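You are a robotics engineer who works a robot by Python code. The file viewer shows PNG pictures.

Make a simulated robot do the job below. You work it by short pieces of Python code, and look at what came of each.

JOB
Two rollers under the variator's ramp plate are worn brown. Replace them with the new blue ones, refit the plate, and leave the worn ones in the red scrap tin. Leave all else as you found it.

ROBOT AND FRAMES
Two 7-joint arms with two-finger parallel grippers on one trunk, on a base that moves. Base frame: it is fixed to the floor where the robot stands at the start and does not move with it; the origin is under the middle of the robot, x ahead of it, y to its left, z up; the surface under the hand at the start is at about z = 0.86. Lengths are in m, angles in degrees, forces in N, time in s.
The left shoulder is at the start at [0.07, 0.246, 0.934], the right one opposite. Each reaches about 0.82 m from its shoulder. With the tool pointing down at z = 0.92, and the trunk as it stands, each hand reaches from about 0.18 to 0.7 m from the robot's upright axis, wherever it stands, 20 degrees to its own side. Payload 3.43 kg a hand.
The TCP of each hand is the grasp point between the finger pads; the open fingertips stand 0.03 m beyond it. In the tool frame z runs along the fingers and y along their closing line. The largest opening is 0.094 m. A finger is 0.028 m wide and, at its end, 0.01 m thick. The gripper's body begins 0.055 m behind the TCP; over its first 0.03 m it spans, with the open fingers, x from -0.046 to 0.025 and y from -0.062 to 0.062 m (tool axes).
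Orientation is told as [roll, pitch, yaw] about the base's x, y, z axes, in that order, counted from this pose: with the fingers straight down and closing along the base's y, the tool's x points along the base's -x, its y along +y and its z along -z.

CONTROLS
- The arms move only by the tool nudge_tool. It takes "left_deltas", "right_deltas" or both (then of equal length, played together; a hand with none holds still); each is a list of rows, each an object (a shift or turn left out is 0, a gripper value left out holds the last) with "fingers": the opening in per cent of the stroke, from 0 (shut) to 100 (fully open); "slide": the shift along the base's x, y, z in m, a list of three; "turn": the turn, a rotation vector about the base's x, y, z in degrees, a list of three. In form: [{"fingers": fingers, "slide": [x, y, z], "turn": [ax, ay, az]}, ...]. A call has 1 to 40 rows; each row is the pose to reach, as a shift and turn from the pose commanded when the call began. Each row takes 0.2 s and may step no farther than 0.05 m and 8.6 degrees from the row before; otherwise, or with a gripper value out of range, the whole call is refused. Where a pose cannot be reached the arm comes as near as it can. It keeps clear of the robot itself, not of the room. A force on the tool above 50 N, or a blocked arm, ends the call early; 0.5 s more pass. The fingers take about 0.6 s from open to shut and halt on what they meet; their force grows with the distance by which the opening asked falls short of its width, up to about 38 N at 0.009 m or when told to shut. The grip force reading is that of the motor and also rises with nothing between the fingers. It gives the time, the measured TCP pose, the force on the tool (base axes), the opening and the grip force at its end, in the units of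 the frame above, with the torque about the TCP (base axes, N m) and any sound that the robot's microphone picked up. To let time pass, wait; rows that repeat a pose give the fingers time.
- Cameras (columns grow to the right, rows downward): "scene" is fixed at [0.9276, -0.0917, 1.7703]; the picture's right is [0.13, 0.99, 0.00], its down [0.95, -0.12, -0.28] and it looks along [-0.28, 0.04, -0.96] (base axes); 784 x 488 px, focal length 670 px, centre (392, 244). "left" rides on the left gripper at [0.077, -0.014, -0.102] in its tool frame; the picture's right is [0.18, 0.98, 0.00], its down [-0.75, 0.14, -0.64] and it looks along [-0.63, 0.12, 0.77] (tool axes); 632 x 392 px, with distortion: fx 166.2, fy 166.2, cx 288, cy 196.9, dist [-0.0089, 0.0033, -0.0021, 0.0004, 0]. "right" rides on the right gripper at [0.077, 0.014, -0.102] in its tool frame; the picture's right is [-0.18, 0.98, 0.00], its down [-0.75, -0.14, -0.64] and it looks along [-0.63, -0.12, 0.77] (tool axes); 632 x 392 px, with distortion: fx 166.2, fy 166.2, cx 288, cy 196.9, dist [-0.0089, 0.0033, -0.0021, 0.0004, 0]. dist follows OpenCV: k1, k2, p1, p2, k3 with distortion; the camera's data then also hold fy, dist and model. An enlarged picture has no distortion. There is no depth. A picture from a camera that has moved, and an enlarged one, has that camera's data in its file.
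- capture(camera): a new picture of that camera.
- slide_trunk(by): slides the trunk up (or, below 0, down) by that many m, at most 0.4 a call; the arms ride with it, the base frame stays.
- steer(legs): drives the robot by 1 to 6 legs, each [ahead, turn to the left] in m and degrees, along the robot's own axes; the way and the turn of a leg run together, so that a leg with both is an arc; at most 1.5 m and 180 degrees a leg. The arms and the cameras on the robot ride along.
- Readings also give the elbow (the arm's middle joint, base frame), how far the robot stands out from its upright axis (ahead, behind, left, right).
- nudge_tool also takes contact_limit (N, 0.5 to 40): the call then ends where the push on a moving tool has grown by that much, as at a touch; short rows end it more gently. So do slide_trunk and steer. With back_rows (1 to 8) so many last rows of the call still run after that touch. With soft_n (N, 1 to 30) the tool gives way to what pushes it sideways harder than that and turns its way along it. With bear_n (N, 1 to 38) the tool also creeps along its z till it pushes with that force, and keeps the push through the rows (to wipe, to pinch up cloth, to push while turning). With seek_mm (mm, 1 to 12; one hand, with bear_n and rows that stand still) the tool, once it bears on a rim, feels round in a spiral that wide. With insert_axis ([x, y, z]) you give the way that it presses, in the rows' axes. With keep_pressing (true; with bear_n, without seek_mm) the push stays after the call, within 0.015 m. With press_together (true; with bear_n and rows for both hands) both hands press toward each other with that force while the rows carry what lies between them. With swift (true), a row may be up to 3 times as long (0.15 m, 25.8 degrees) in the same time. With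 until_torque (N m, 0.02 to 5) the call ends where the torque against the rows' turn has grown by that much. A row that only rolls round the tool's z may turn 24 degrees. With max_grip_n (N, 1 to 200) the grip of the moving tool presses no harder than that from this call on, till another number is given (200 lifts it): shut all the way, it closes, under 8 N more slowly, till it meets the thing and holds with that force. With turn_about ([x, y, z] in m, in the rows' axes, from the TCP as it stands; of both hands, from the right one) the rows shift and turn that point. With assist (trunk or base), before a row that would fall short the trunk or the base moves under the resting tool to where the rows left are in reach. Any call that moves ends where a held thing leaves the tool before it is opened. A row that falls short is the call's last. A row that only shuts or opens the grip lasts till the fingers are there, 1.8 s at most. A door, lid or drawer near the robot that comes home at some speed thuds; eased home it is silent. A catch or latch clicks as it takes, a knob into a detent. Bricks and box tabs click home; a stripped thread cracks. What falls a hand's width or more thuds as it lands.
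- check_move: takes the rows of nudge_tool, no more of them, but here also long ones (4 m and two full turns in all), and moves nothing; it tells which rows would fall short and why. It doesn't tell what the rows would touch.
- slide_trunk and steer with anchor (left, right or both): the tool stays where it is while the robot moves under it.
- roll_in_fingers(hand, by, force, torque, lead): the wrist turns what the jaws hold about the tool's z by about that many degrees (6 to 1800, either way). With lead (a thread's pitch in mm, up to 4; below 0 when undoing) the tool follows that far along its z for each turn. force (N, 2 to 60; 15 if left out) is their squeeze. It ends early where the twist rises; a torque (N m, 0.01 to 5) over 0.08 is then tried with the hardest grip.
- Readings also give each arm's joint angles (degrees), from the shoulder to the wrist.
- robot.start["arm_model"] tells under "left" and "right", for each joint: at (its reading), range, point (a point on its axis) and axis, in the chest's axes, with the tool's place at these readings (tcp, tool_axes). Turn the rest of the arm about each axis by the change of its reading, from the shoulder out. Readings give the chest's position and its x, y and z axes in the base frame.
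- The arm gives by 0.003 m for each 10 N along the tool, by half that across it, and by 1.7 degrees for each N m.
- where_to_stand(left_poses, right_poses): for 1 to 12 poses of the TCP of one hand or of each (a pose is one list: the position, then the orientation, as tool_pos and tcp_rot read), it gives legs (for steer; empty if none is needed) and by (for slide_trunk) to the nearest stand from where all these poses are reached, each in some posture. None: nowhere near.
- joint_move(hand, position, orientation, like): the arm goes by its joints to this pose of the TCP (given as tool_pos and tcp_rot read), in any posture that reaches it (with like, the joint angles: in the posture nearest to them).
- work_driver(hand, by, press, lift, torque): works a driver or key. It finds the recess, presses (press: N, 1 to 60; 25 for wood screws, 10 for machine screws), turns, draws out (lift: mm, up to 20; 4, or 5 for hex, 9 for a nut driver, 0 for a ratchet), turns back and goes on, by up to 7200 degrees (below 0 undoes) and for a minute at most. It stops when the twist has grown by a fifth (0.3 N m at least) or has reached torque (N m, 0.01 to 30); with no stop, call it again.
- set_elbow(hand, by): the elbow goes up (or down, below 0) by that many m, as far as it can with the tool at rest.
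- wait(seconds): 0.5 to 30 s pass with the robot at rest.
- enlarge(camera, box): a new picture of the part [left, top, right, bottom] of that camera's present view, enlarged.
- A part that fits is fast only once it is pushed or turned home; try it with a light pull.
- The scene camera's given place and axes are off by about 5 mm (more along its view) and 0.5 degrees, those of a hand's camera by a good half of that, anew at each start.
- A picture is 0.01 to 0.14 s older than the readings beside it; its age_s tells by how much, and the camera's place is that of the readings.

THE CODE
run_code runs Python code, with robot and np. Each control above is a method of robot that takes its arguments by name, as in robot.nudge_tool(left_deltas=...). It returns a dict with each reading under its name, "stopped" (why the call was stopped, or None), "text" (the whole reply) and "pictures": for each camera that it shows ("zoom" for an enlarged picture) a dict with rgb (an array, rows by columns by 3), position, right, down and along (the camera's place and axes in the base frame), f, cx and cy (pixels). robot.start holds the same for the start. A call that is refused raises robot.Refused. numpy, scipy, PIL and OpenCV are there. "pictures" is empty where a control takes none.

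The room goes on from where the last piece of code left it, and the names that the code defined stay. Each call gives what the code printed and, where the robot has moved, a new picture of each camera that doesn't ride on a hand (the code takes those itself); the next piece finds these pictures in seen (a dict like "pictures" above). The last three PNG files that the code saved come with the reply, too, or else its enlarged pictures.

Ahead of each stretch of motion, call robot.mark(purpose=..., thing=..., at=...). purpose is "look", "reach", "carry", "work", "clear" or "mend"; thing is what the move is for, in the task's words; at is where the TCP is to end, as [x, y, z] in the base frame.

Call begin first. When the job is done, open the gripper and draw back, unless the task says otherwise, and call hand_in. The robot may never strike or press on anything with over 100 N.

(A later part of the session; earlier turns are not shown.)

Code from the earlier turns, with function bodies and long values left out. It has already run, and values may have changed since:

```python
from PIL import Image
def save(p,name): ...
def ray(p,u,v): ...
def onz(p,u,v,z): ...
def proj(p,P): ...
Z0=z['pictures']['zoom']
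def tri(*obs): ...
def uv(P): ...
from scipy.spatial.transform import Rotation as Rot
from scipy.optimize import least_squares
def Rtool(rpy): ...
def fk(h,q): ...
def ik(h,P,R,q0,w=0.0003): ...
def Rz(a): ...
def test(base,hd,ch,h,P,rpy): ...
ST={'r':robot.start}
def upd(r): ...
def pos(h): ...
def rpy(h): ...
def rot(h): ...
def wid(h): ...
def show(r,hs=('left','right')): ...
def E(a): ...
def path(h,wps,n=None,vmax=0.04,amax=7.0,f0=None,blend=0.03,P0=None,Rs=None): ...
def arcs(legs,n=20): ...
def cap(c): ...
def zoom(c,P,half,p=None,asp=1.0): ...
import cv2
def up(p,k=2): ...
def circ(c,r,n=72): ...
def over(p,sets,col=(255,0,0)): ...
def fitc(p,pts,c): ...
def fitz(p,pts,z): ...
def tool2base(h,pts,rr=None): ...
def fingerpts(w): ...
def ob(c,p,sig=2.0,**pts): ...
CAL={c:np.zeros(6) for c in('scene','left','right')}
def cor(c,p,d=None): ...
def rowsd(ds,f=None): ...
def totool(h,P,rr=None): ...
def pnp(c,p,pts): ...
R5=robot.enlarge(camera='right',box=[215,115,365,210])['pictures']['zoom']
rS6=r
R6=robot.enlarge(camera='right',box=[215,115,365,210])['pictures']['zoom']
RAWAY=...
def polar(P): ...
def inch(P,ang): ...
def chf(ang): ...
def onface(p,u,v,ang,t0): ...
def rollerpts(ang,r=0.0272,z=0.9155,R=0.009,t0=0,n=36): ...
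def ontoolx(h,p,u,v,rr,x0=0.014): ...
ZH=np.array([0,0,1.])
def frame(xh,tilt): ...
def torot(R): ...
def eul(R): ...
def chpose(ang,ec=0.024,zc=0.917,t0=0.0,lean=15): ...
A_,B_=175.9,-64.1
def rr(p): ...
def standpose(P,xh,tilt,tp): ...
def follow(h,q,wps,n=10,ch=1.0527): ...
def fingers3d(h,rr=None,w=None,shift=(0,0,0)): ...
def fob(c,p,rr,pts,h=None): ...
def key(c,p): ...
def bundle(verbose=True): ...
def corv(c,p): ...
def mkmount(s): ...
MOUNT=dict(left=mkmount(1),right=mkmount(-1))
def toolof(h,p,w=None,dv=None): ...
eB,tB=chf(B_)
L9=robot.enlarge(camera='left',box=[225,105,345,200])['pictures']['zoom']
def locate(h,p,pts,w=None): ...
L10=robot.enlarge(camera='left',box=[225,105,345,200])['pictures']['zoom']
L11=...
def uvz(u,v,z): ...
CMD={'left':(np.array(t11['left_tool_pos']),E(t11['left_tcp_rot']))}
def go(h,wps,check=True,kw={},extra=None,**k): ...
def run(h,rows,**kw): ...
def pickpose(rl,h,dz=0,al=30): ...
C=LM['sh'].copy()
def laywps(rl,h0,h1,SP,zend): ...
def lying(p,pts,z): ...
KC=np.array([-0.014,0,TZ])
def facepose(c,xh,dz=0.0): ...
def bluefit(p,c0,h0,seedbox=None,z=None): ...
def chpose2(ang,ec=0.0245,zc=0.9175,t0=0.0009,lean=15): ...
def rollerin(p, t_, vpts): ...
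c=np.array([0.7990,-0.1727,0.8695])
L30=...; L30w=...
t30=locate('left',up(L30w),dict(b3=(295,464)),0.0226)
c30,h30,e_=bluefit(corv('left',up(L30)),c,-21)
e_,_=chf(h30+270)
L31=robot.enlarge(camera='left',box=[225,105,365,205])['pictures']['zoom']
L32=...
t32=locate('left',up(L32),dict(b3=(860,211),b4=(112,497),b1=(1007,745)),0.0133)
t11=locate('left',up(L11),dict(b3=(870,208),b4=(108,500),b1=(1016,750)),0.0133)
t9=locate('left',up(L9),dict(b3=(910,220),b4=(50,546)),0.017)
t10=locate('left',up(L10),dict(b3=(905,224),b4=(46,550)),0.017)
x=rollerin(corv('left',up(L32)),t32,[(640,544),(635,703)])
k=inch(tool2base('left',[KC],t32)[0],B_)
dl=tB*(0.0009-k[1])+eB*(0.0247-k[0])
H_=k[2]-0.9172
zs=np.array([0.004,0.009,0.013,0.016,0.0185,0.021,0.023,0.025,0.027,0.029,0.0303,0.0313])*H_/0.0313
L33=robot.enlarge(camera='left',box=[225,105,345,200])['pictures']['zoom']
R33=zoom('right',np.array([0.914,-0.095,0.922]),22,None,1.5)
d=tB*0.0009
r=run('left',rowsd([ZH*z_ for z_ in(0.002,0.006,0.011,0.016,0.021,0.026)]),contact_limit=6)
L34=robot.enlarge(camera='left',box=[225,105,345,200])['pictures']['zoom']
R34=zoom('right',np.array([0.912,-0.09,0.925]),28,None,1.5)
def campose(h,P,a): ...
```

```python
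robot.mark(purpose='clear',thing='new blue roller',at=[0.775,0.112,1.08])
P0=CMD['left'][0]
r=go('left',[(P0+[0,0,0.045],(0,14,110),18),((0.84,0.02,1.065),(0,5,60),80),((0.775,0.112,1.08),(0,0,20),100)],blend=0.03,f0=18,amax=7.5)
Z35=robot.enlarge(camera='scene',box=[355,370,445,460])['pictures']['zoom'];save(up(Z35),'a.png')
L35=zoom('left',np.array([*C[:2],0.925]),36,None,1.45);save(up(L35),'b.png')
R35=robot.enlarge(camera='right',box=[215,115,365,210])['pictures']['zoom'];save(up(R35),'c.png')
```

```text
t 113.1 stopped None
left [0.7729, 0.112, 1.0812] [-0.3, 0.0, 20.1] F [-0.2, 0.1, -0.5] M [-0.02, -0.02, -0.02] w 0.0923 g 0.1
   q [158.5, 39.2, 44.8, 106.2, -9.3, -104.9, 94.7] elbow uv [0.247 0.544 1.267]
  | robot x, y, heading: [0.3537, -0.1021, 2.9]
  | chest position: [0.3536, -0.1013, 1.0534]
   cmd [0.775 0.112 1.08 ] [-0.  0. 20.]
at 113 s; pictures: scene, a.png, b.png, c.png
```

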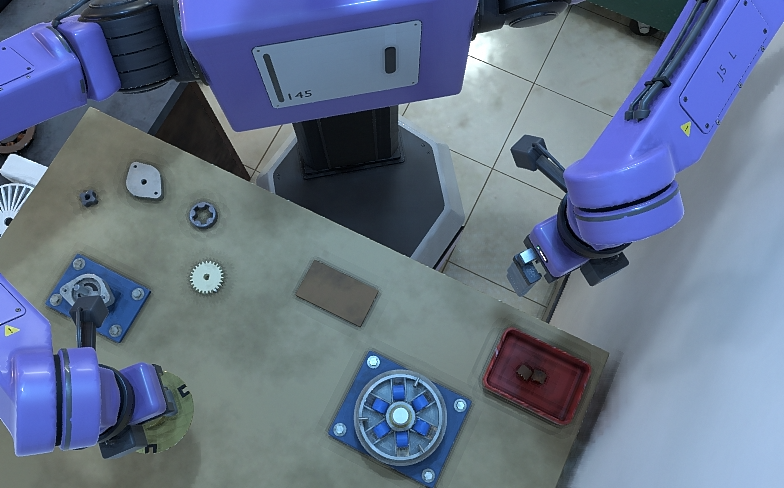

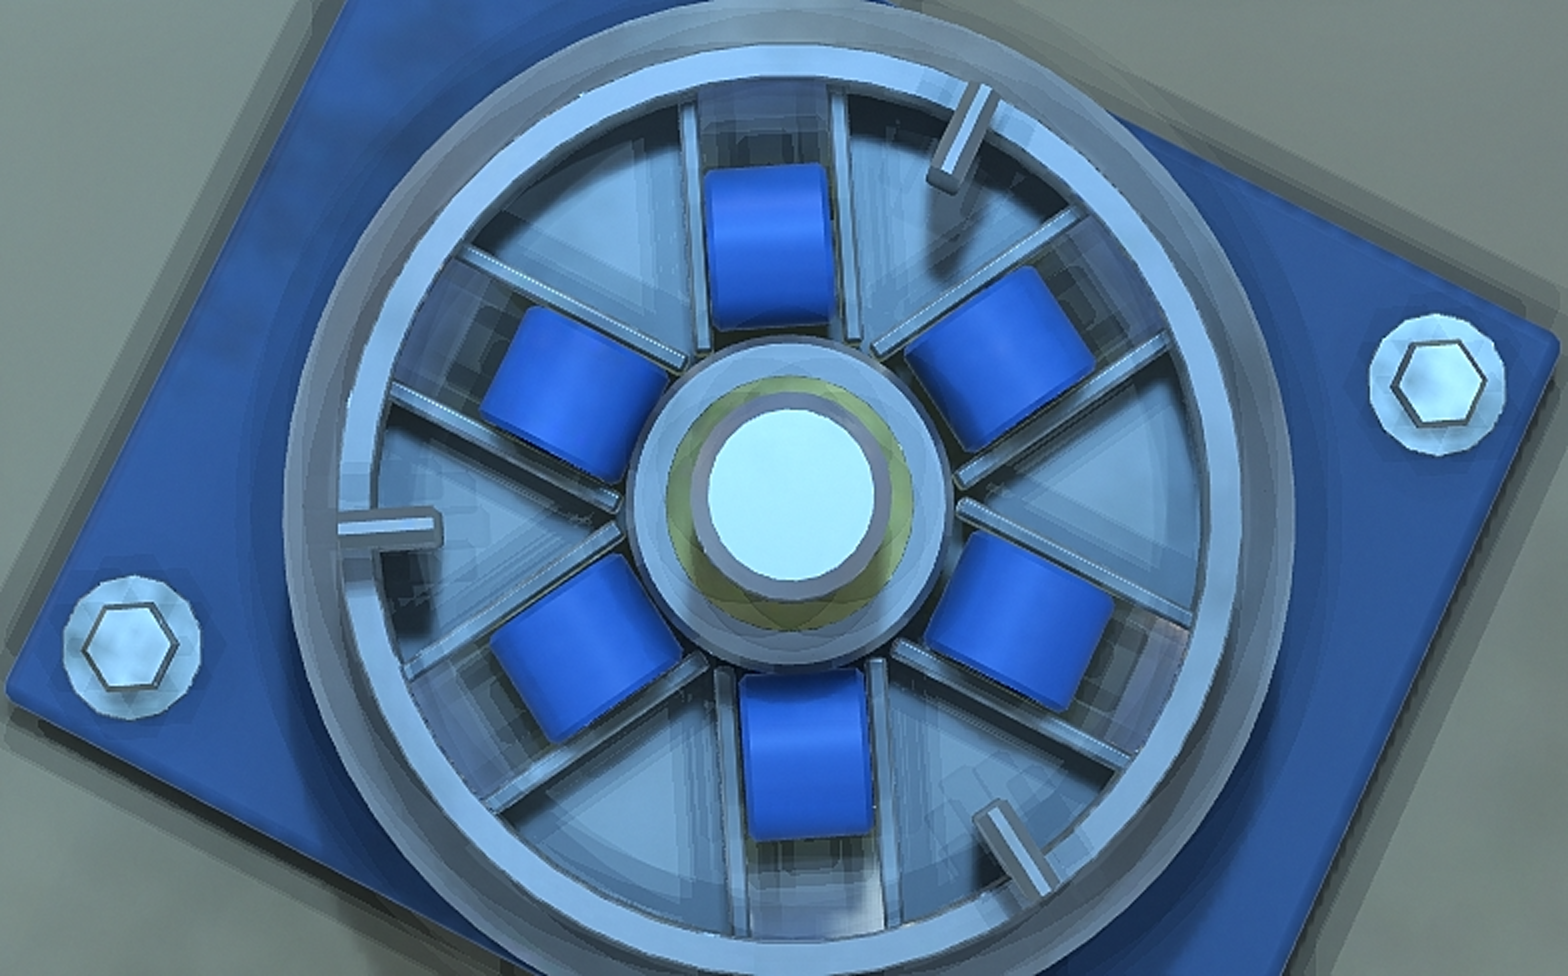

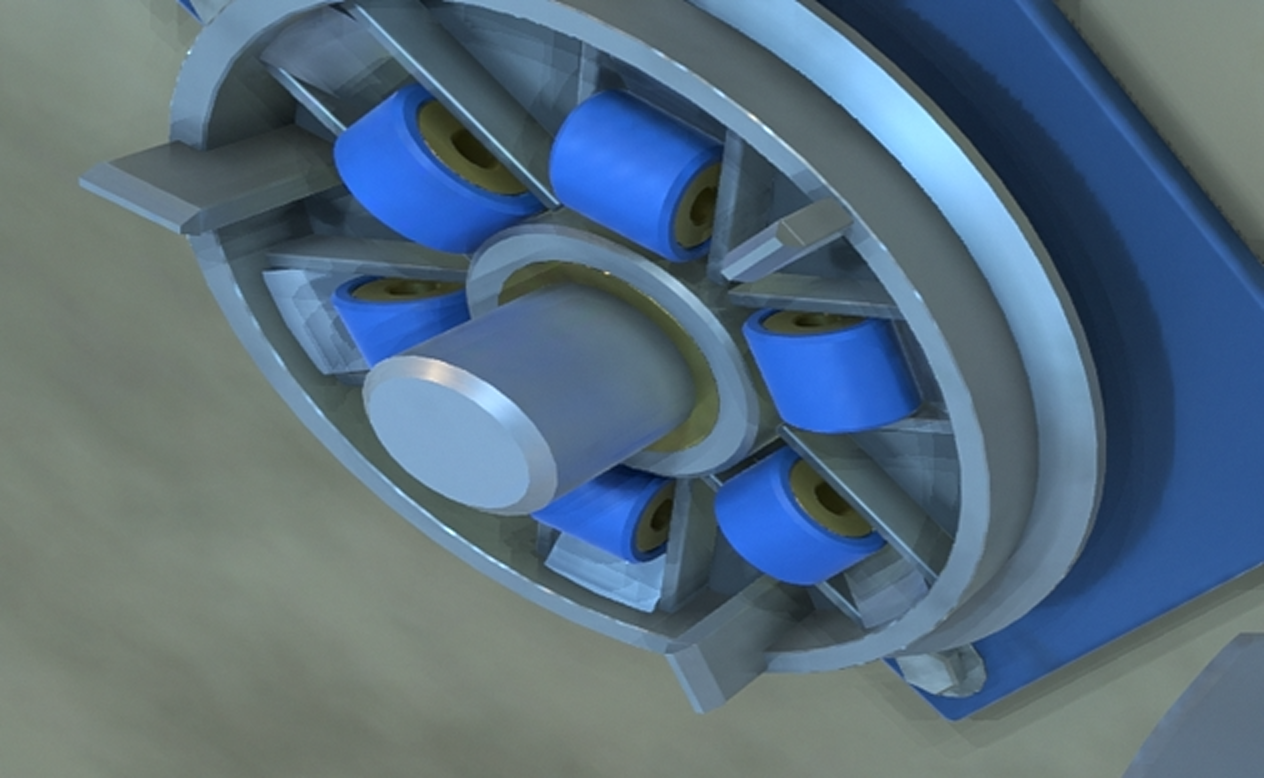

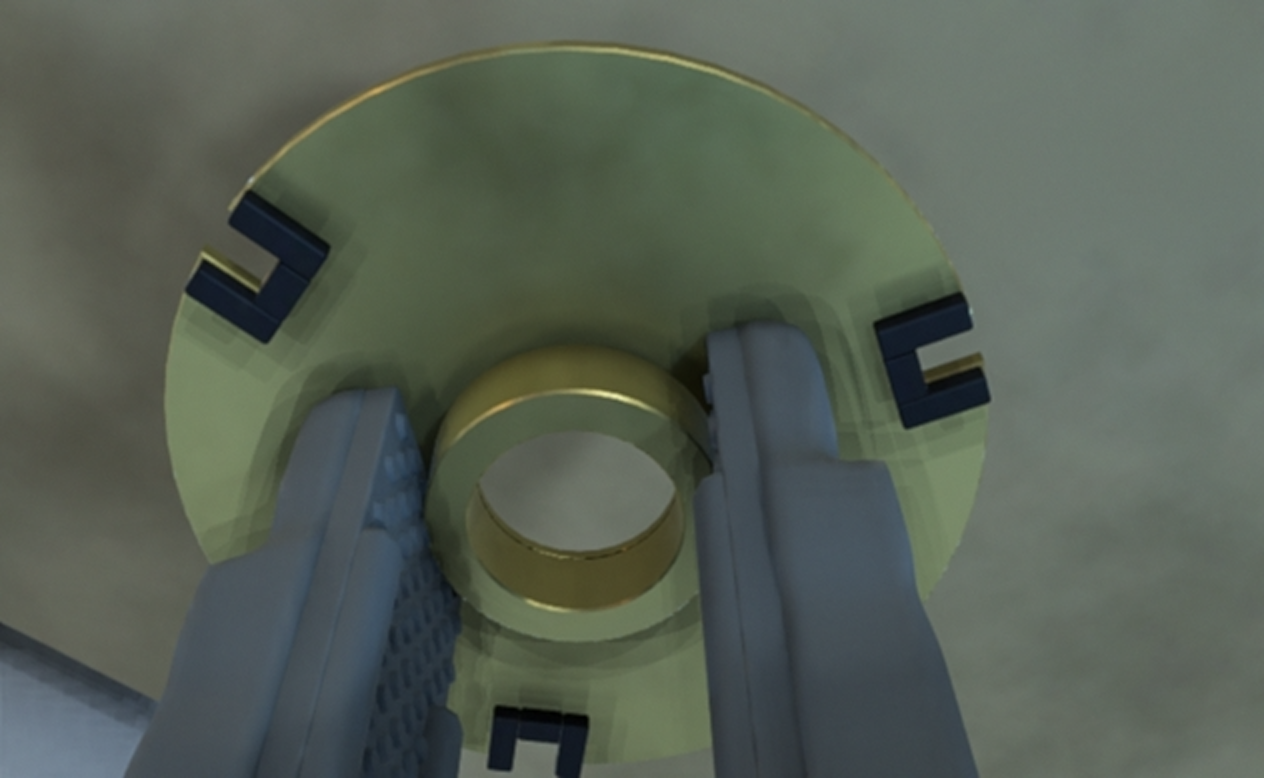

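```python
P6=np.array(rS6['right_tool_pos']);R6r=E(rS6['right_tcp_rot'])
CMD['right']=(P6+np.array(RAWAY['slide']),Rot.from_rotvec(RAWAY['turn'],degrees=True)*R6r)
robot.mark(purpose='carry',thing="variator's ramp plate",at=[0.9088,-0.079,0.957])
r=go('right',[(P6+[-0.003,-0.02,0.022],(0,0,43),None),(P6,R6r,None)],vmax=0.035,blend=0.02)
if r:
    print(rS6['right_joint angles'])
    R36=robot.enlarge(camera='right',box=[215,115,365,210])['pictures']['zoom'];save(up(R36),'a.png')
    a=up(R6)['rgb'].astype(float).mean(2);b=up(R36)['rgb'].astype(float).mean(2)
    Image.fromarray(np.dstack([a,b,b]).clip(0,255).astype(np.uint8)).save('b.png')
    L36=zoom('left',np.array([*C[:2],0.945]),44,None,1.45);save(up(L36),'c.png')
    R36w=robot.enlarge(camera='right',box=[190,30,400,180])['pictures']['zoom']
```

```text
t 115.9 stopped None
right [0.9076, -0.0792, 1.001] [-0.3, 0.0, 45.1] F [-0.1, -0.1, -1.8] M [0.03, 0.01, -0.01] w 0.031 g 30.9
   q [116.6, 8.4, 73.3, 65.8, 83.2, 109.7, 156.1] elbow uv [0.772 0.098 1.173]
  | robot x, y, heading: [0.3537, -0.1021, 2.9]
  | chest position: [0.3535, -0.1009, 1.0534]
   cmd [ 0.9092 -0.0788  1.001 ] [ 0.  0. 45.]
[116.4, 8.2, 73.3, 65.4, 83.4, 109.8, 155.9]
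at 116 s; pictures: scene, a.png, b.png, c.png
```

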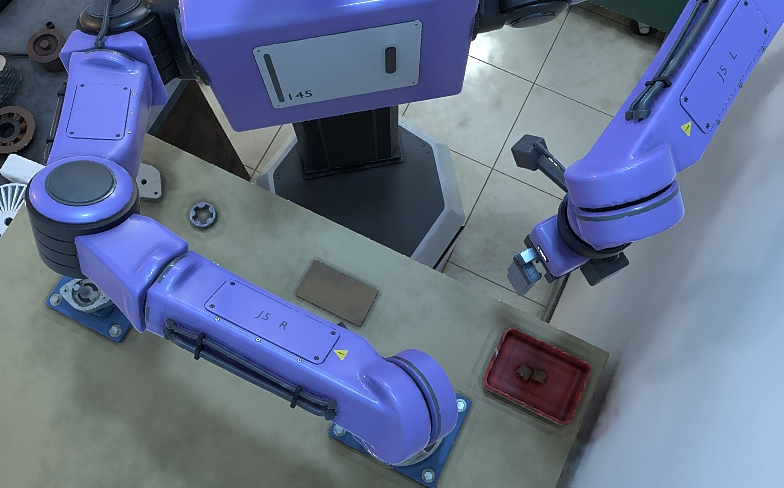

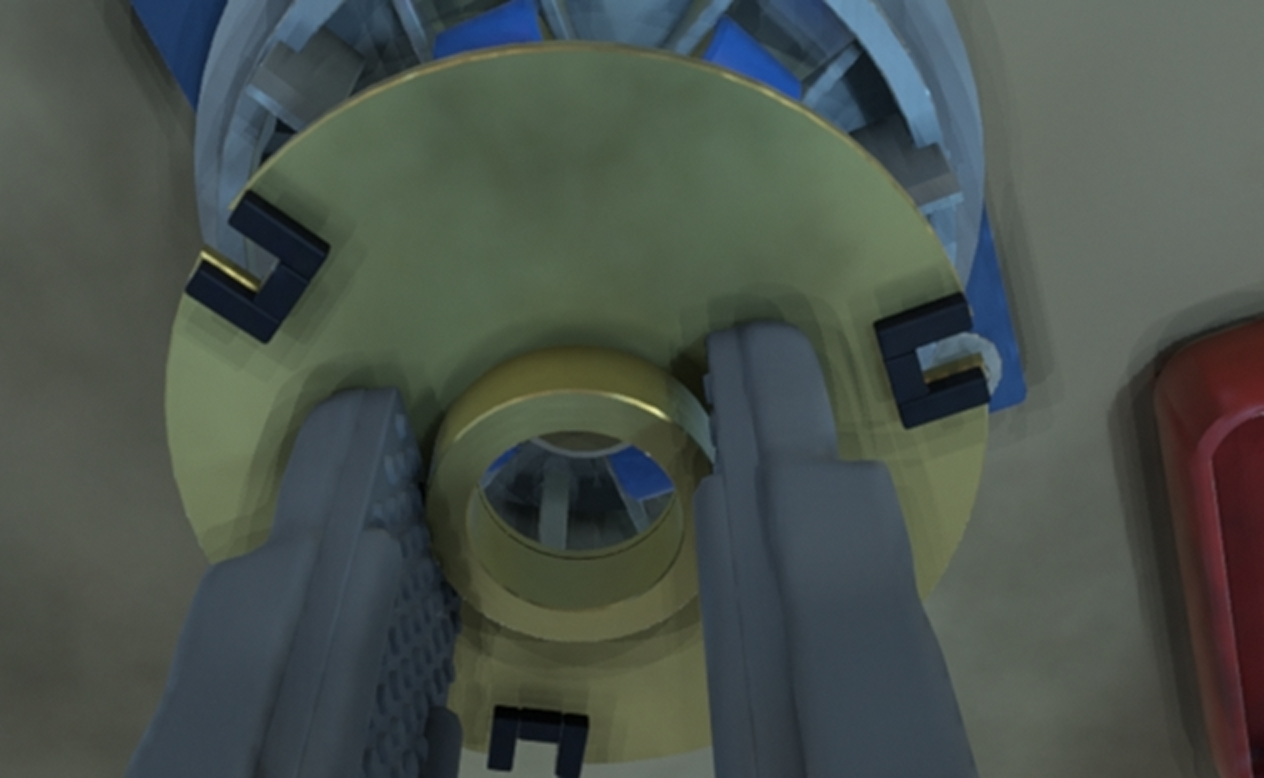

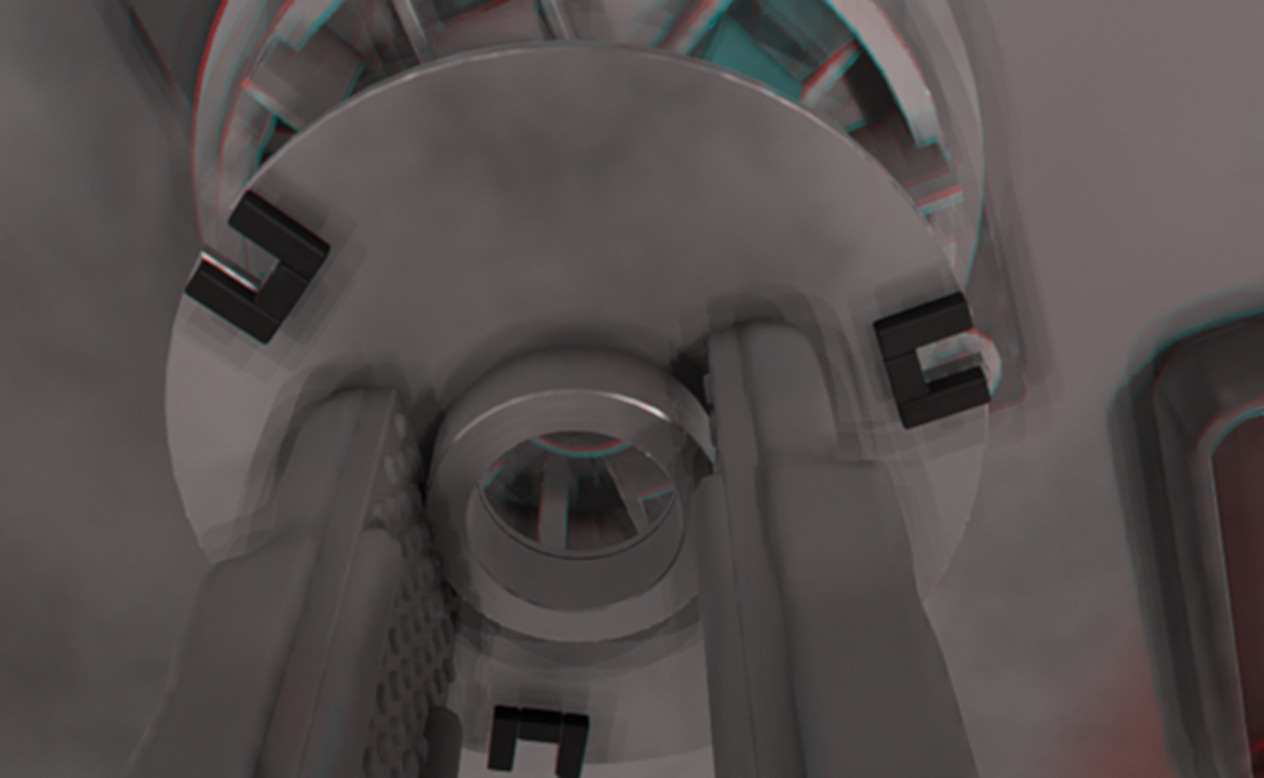

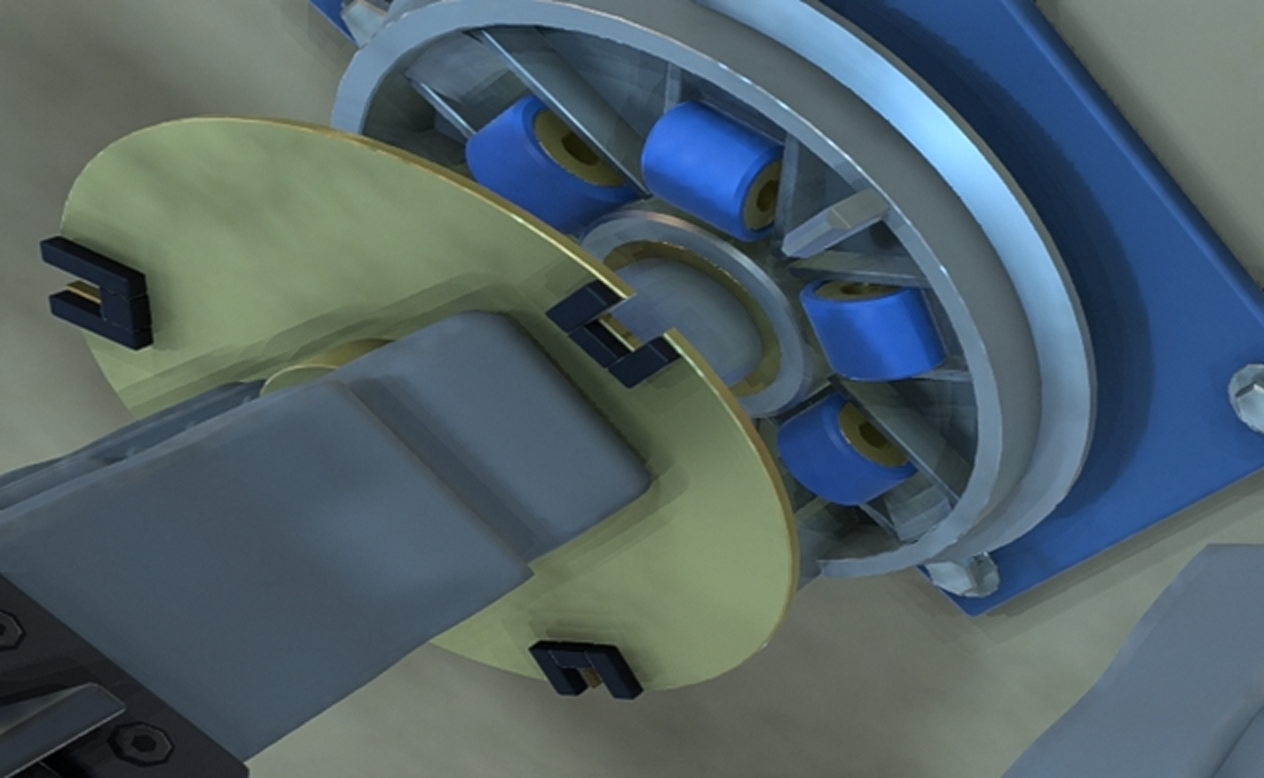

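```python
def match(p0,p1,u,v,hw=26,s=14):
    a=cv2.GaussianBlur(p0['rgb'].mean(2).astype(np.float32),(0,0),1.2);b=cv2.GaussianBlur(p1['rgb'].mean(2).astype(np.float32),(0,0),1.2)
    T=a[v-hw:v+hw+1,u-hw:u+hw+1];Sx=b[v-hw-s:v+hw+s+1,u-hw-s:u+hw+s+1];m=cv2.matchTemplate(Sx,T,cv2.TM_CCOEFF_NORMED)
    j,i=np.unravel_index(m.argmax(),m.shape)
    sub=lambda l,c_,r_:0.5*(l-r_)/(l-2*c_+r_)
    return np.array([i-s+sub(m[j,i-1],m[j,i],m[j,i+1]),j-s+sub(m[j-1,i],m[j,i],m[j+1,i])]),m.max()
p0,p1=up(R6),up(R36);q0=cor('right',p0)
F=[]
for u,v,z_,hw in[(255,80,0.932,26),(290,42,0.921,26),(935,150,0.921,22),(945,190,0.934,16),(1018,392,0.868,16),(835,55,0.915,22),(560,480,0.925,22),(1225,425,0.885,22),(630,490,0.92,16)]:
    dd,sc=match(p0,p1,u,v,hw);print(u,v,dd,round(float(sc),3))
    if sc>0.9: F.append((onz(q0,u,v,z_),np.array([u,v])+dd))
def f(x):
    q=cor('right',p1,CAL['right']+x);return np.r_[np.ravel([proj(q,P)-uv_ for P,uv_ in F])/0.5,x[3:]/0.0015]
s=least_squares(f,np.zeros(6),x_scale=0.001,loss='soft_l1');print(s.x,np.abs(s.fun).max())
tn=toolof('right',R36,None,s.x);t0_=toolof('right',R6)
HP=[0,0,0.031]
print(t0_,tn);dP=tool2base('right',[HP],tn)[0]-tool2base('right',[HP],t0_)[0];dR=(E(tn['right_tcp_rot'])*E(t0_['right_tcp_rot']).inv()).as_rotvec(degrees=True);print('plate offset',dP,dR)
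```

```text
255 80 [3.6324 6.2918] 0.882
290 42 [3.8108 5.1049] 0.99
935 150 [1.1318 6.6006] 0.979
945 190 [1.7283 7.0061] 0.982
1018 392 [1.9351 4.011 ] 0.983
835 55 [1.1174 8.3729] 0.965
560 480 [1.8101 3.3421] 0.99
1225 425 [0.111  6.0157] 0.955
630 490 [1.3439 2.7309] 0.986
[-0.0003 -0.0005 -0.0005  0.0011  0.0002 -0.0015] 3.2163938027365475
{'right_tool_pos': array([ 0.9078, -0.079 ,  1.0005]), 'right_tcp_rot': array([-0.0596,  0.0574, 44.9526]), 'right_width': None} {'right_tool_pos': array([ 0.907 , -0.0795,  1.0008]), 'right_tcp_rot': array([-0.3194,  0.0003, 45.07  ]), 'right_width': None}
plate offset [-0.0007 -0.0006  0.0003] [-0.1433 -0.2241  0.1176]
at 116 s; pictures: none, as the robot has not moved
```

```python
robot.mark(purpose='work',thing="variator's ramp plate",at=[0.9088,-0.079,0.956])
zs=[0.004,0.009,0.013,0.016,0.0185,0.021,0.0235,0.026,0.029,0.032,0.0345,0.037,0.0395,0.0418,0.0436,0.0448,0.0456]
rows=[]
for i,z_ in enumerate(zs):
    k=min(1,(i+1)/2);rows.append({'slide':[float(-dP[0]*k),float(-dP[1]*k),-z_],'turn':[float(x) for x in -dR*k*0.8]})
r=run('right',rows,contact_limit=5)
R37=robot.enlarge(camera='right',box=[215,115,365,210])['pictures']['zoom'];save(up(R37),'a.png')
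a=up(R5)['rgb'].astype(float).mean(2);b=up(R37)['rgb'].astype(float).mean(2)
Image.fromarray(np.dstack([a,b,b]).clip(0,255).astype(np.uint8)).save('b.png')
L37=zoom('left',np.array([*C[:2],0.925]),36,None,1.45);save(up(L37),'c.png')
```

```text
t 120.0 stopped None
right [0.9079, -0.0791, 0.9561] [0.1, -0.1, 45.0] F [1.0, 0.9, 2.7] M [0.01, 0.0, -0.03] w 0.031 g 30.2
   q [112.1, 9.7, 73.1, 69.0, 82.2, 104.5, 160.3] elbow uv [0.785 0.101 1.153]
  | robot x, y, heading: [0.3537, -0.1021, 2.9]
  | chest position: [0.3531, -0.1009, 1.0535]
   cmd [ 0.9099 -0.0782  0.9554] [ 0.2  0.  44.9]
at 120 s; pictures: scene, a.png, b.png, c.png
```

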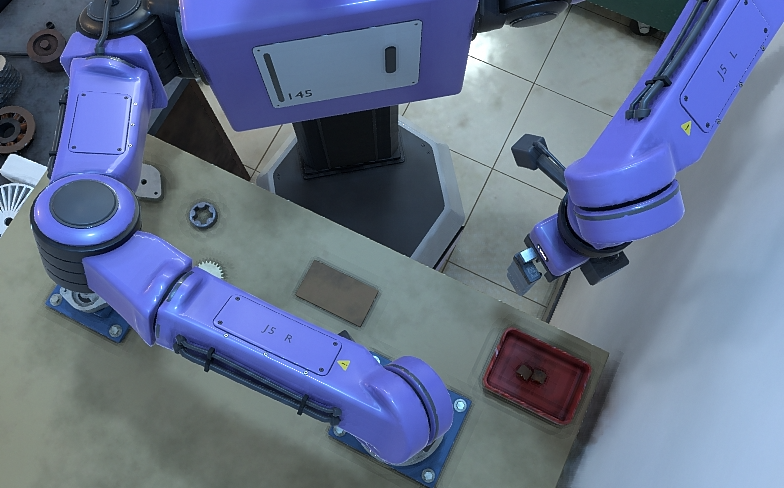

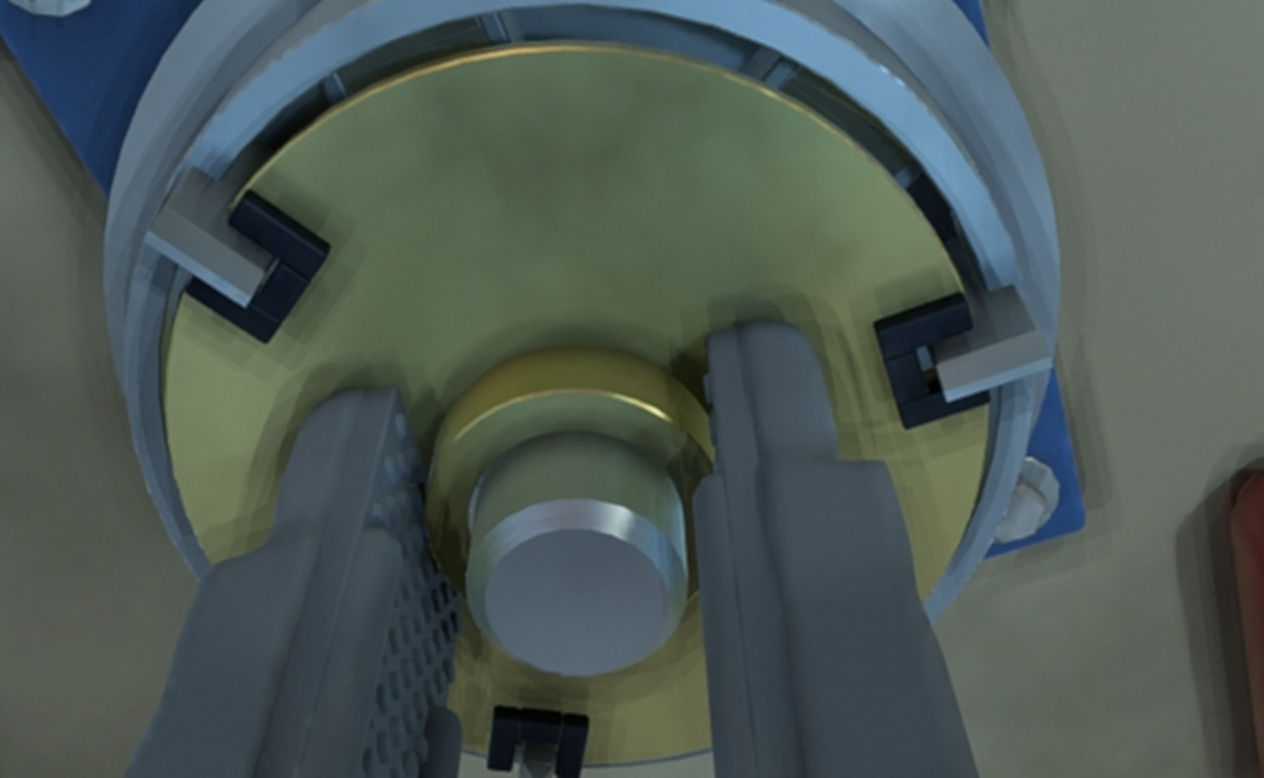

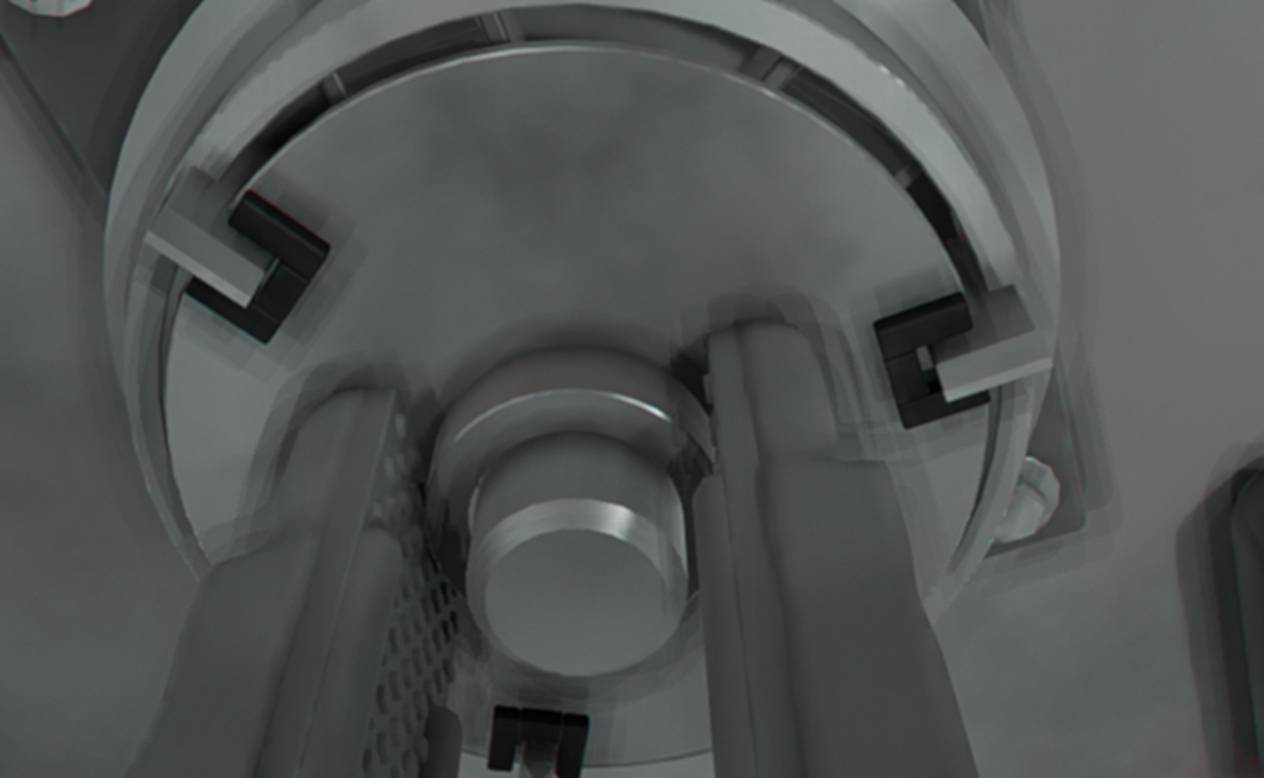

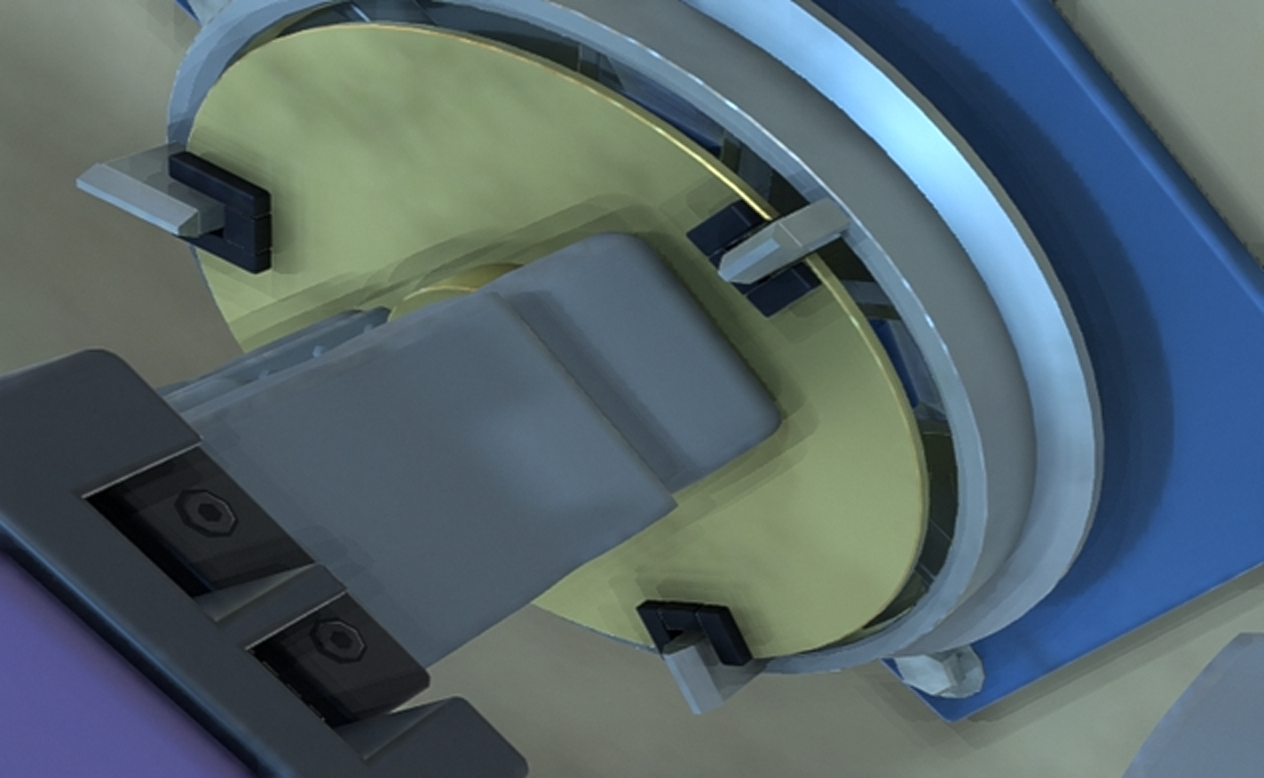

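```python
robot.mark(purpose='clear',thing="variator's ramp plate",at=[0.84,-0.27,1.10])
r=run('right',rowsd([(0,0,0.0002),(0,0,0.0006)],43))
if r['right_width']>0.037:
    P0=CMD['right'][0]
    r=go('right',[(P0+[0,0,0.04],(0,0,45),43),(P0+[0,-0.005,0.075],(0,0,44),60),((0.84,-0.27,1.10),(0,0,30),100)],blend=0.02,f0=43,vmax=0.035)
Z38=robot.enlarge(camera='scene',box=[345,360,455,470])['pictures']['zoom']
a=Z0['rgb'].astype(float).mean(2);b=Z38['rgb'].astype(float).mean(2)
Image.fromarray(np.vstack([Z38['rgb'],np.dstack([a,b,b]).clip(0,255).astype(np.uint8)])).save('a.png')
L38=zoom('left',np.array([*C[:2],0.925]),40,None,1.45);save(up(L38),'b.png')
Zt=robot.enlarge(camera='scene',box=[460,310,620,440])['pictures']['zoom'];save(Zt,'c.png')
show(r)
```

```text
t 121.7 stopped None
right [0.908, -0.0789, 0.956] [0.0, -0.2, 45.0] F [0.5, -0.5, 3.8] M [0.0, -0.03, -0.02] w 0.0405 g 0.0
   q [112.1, 9.6, 73.1, 68.9, 82.2, 104.5, 160.4] elbow uv [0.784 0.099 1.154]
  | robot x, y, heading: [0.3537, -0.1021, 2.9]
  | chest position: [0.3532, -0.1011, 1.0535]
   cmd [ 0.9099 -0.0782  0.956 ] [ 0.2  0.  44.9]
t 124.4 stopped None
right [0.8387, -0.269, 1.0991] [0.0, -0.4, 30.4] F [0.2, -0.3, -0.4] M [0.02, -0.03, 0.0] w 0.093 g 0.1
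   q [136.7, 42.2, 68.8, 93.7, 80.8, 123.7, 157.7] elbow uv [ 0.792 -0.085  1.215]
  | robot x, y, heading: [0.3537, -0.1021, 2.9]
  | chest position: [0.3533, -0.1012, 1.0534]
   cmd [ 0.84 -0.27  1.1 ] [ 0.  0. 30.]
t 124.4 stopped None
left [0.7733, 0.1121, 1.0812] [-0.3, 0.0, 20.1] F [0.2, 0.9, 0.7] M [0.0, 0.01, 0.0] w 0.0923 g 0.0
   q [158.4, 39.2, 44.8, 106.0, -9.3, -104.9, 94.6] elbow uv [0.245 0.547 1.264]
right [0.8387, -0.269, 1.0991] [0.0, -0.4, 30.4] F [0.2, -0.3, -0.4] M [0.02, -0.03, 0.0] w 0.093 g 0.1
   q [136.7, 42.2, 68.8, 93.7, 80.8, 123.7, 157.7] elbow uv [ 0.792 -0.085  1.215]
  | robot x, y, heading: [0.3537, -0.1021, 2.9]
  | chest position: [0.3533, -0.1012, 1.0534]
at 124 s; pictures: scene, a.png, b.png, c.png
```

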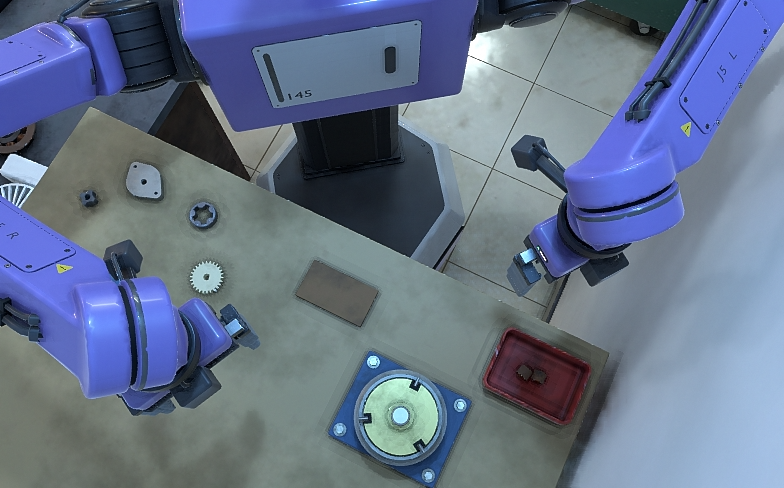

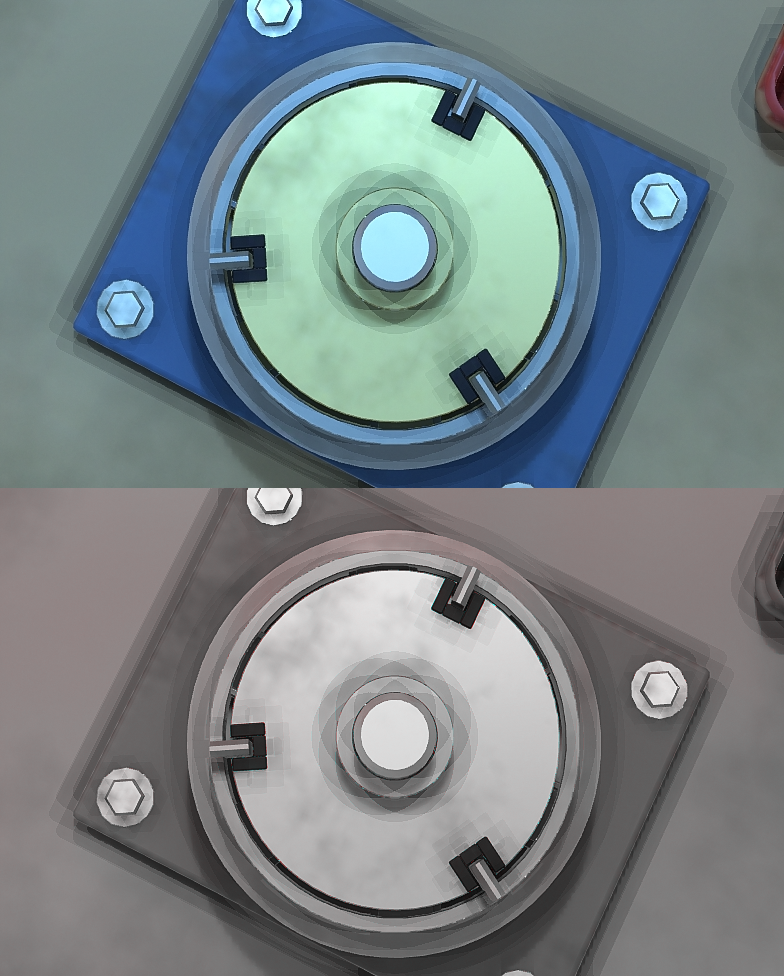

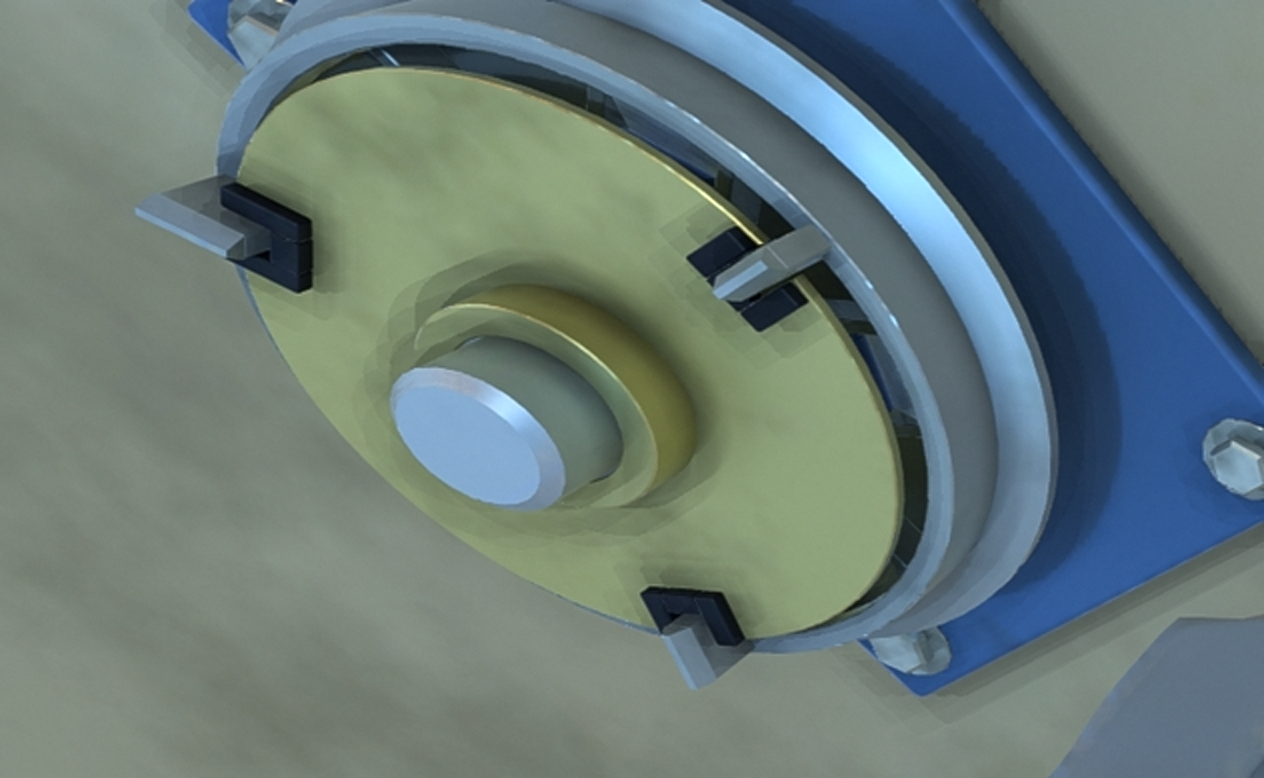

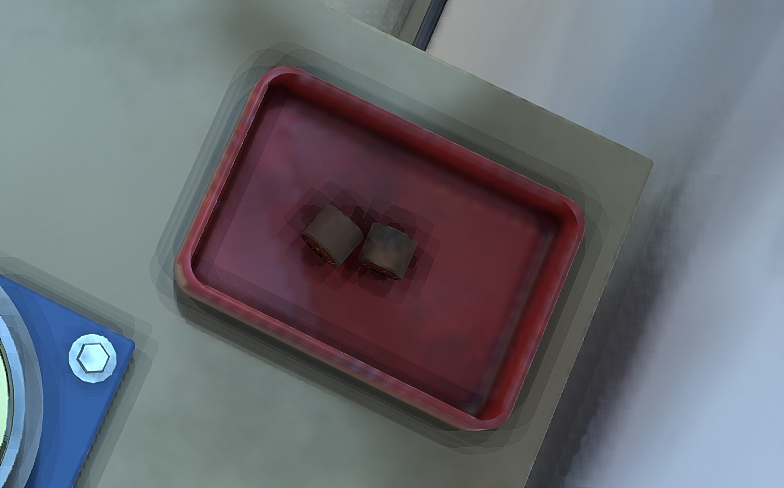

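Request:
hand_in()

```text
Handed in.
```

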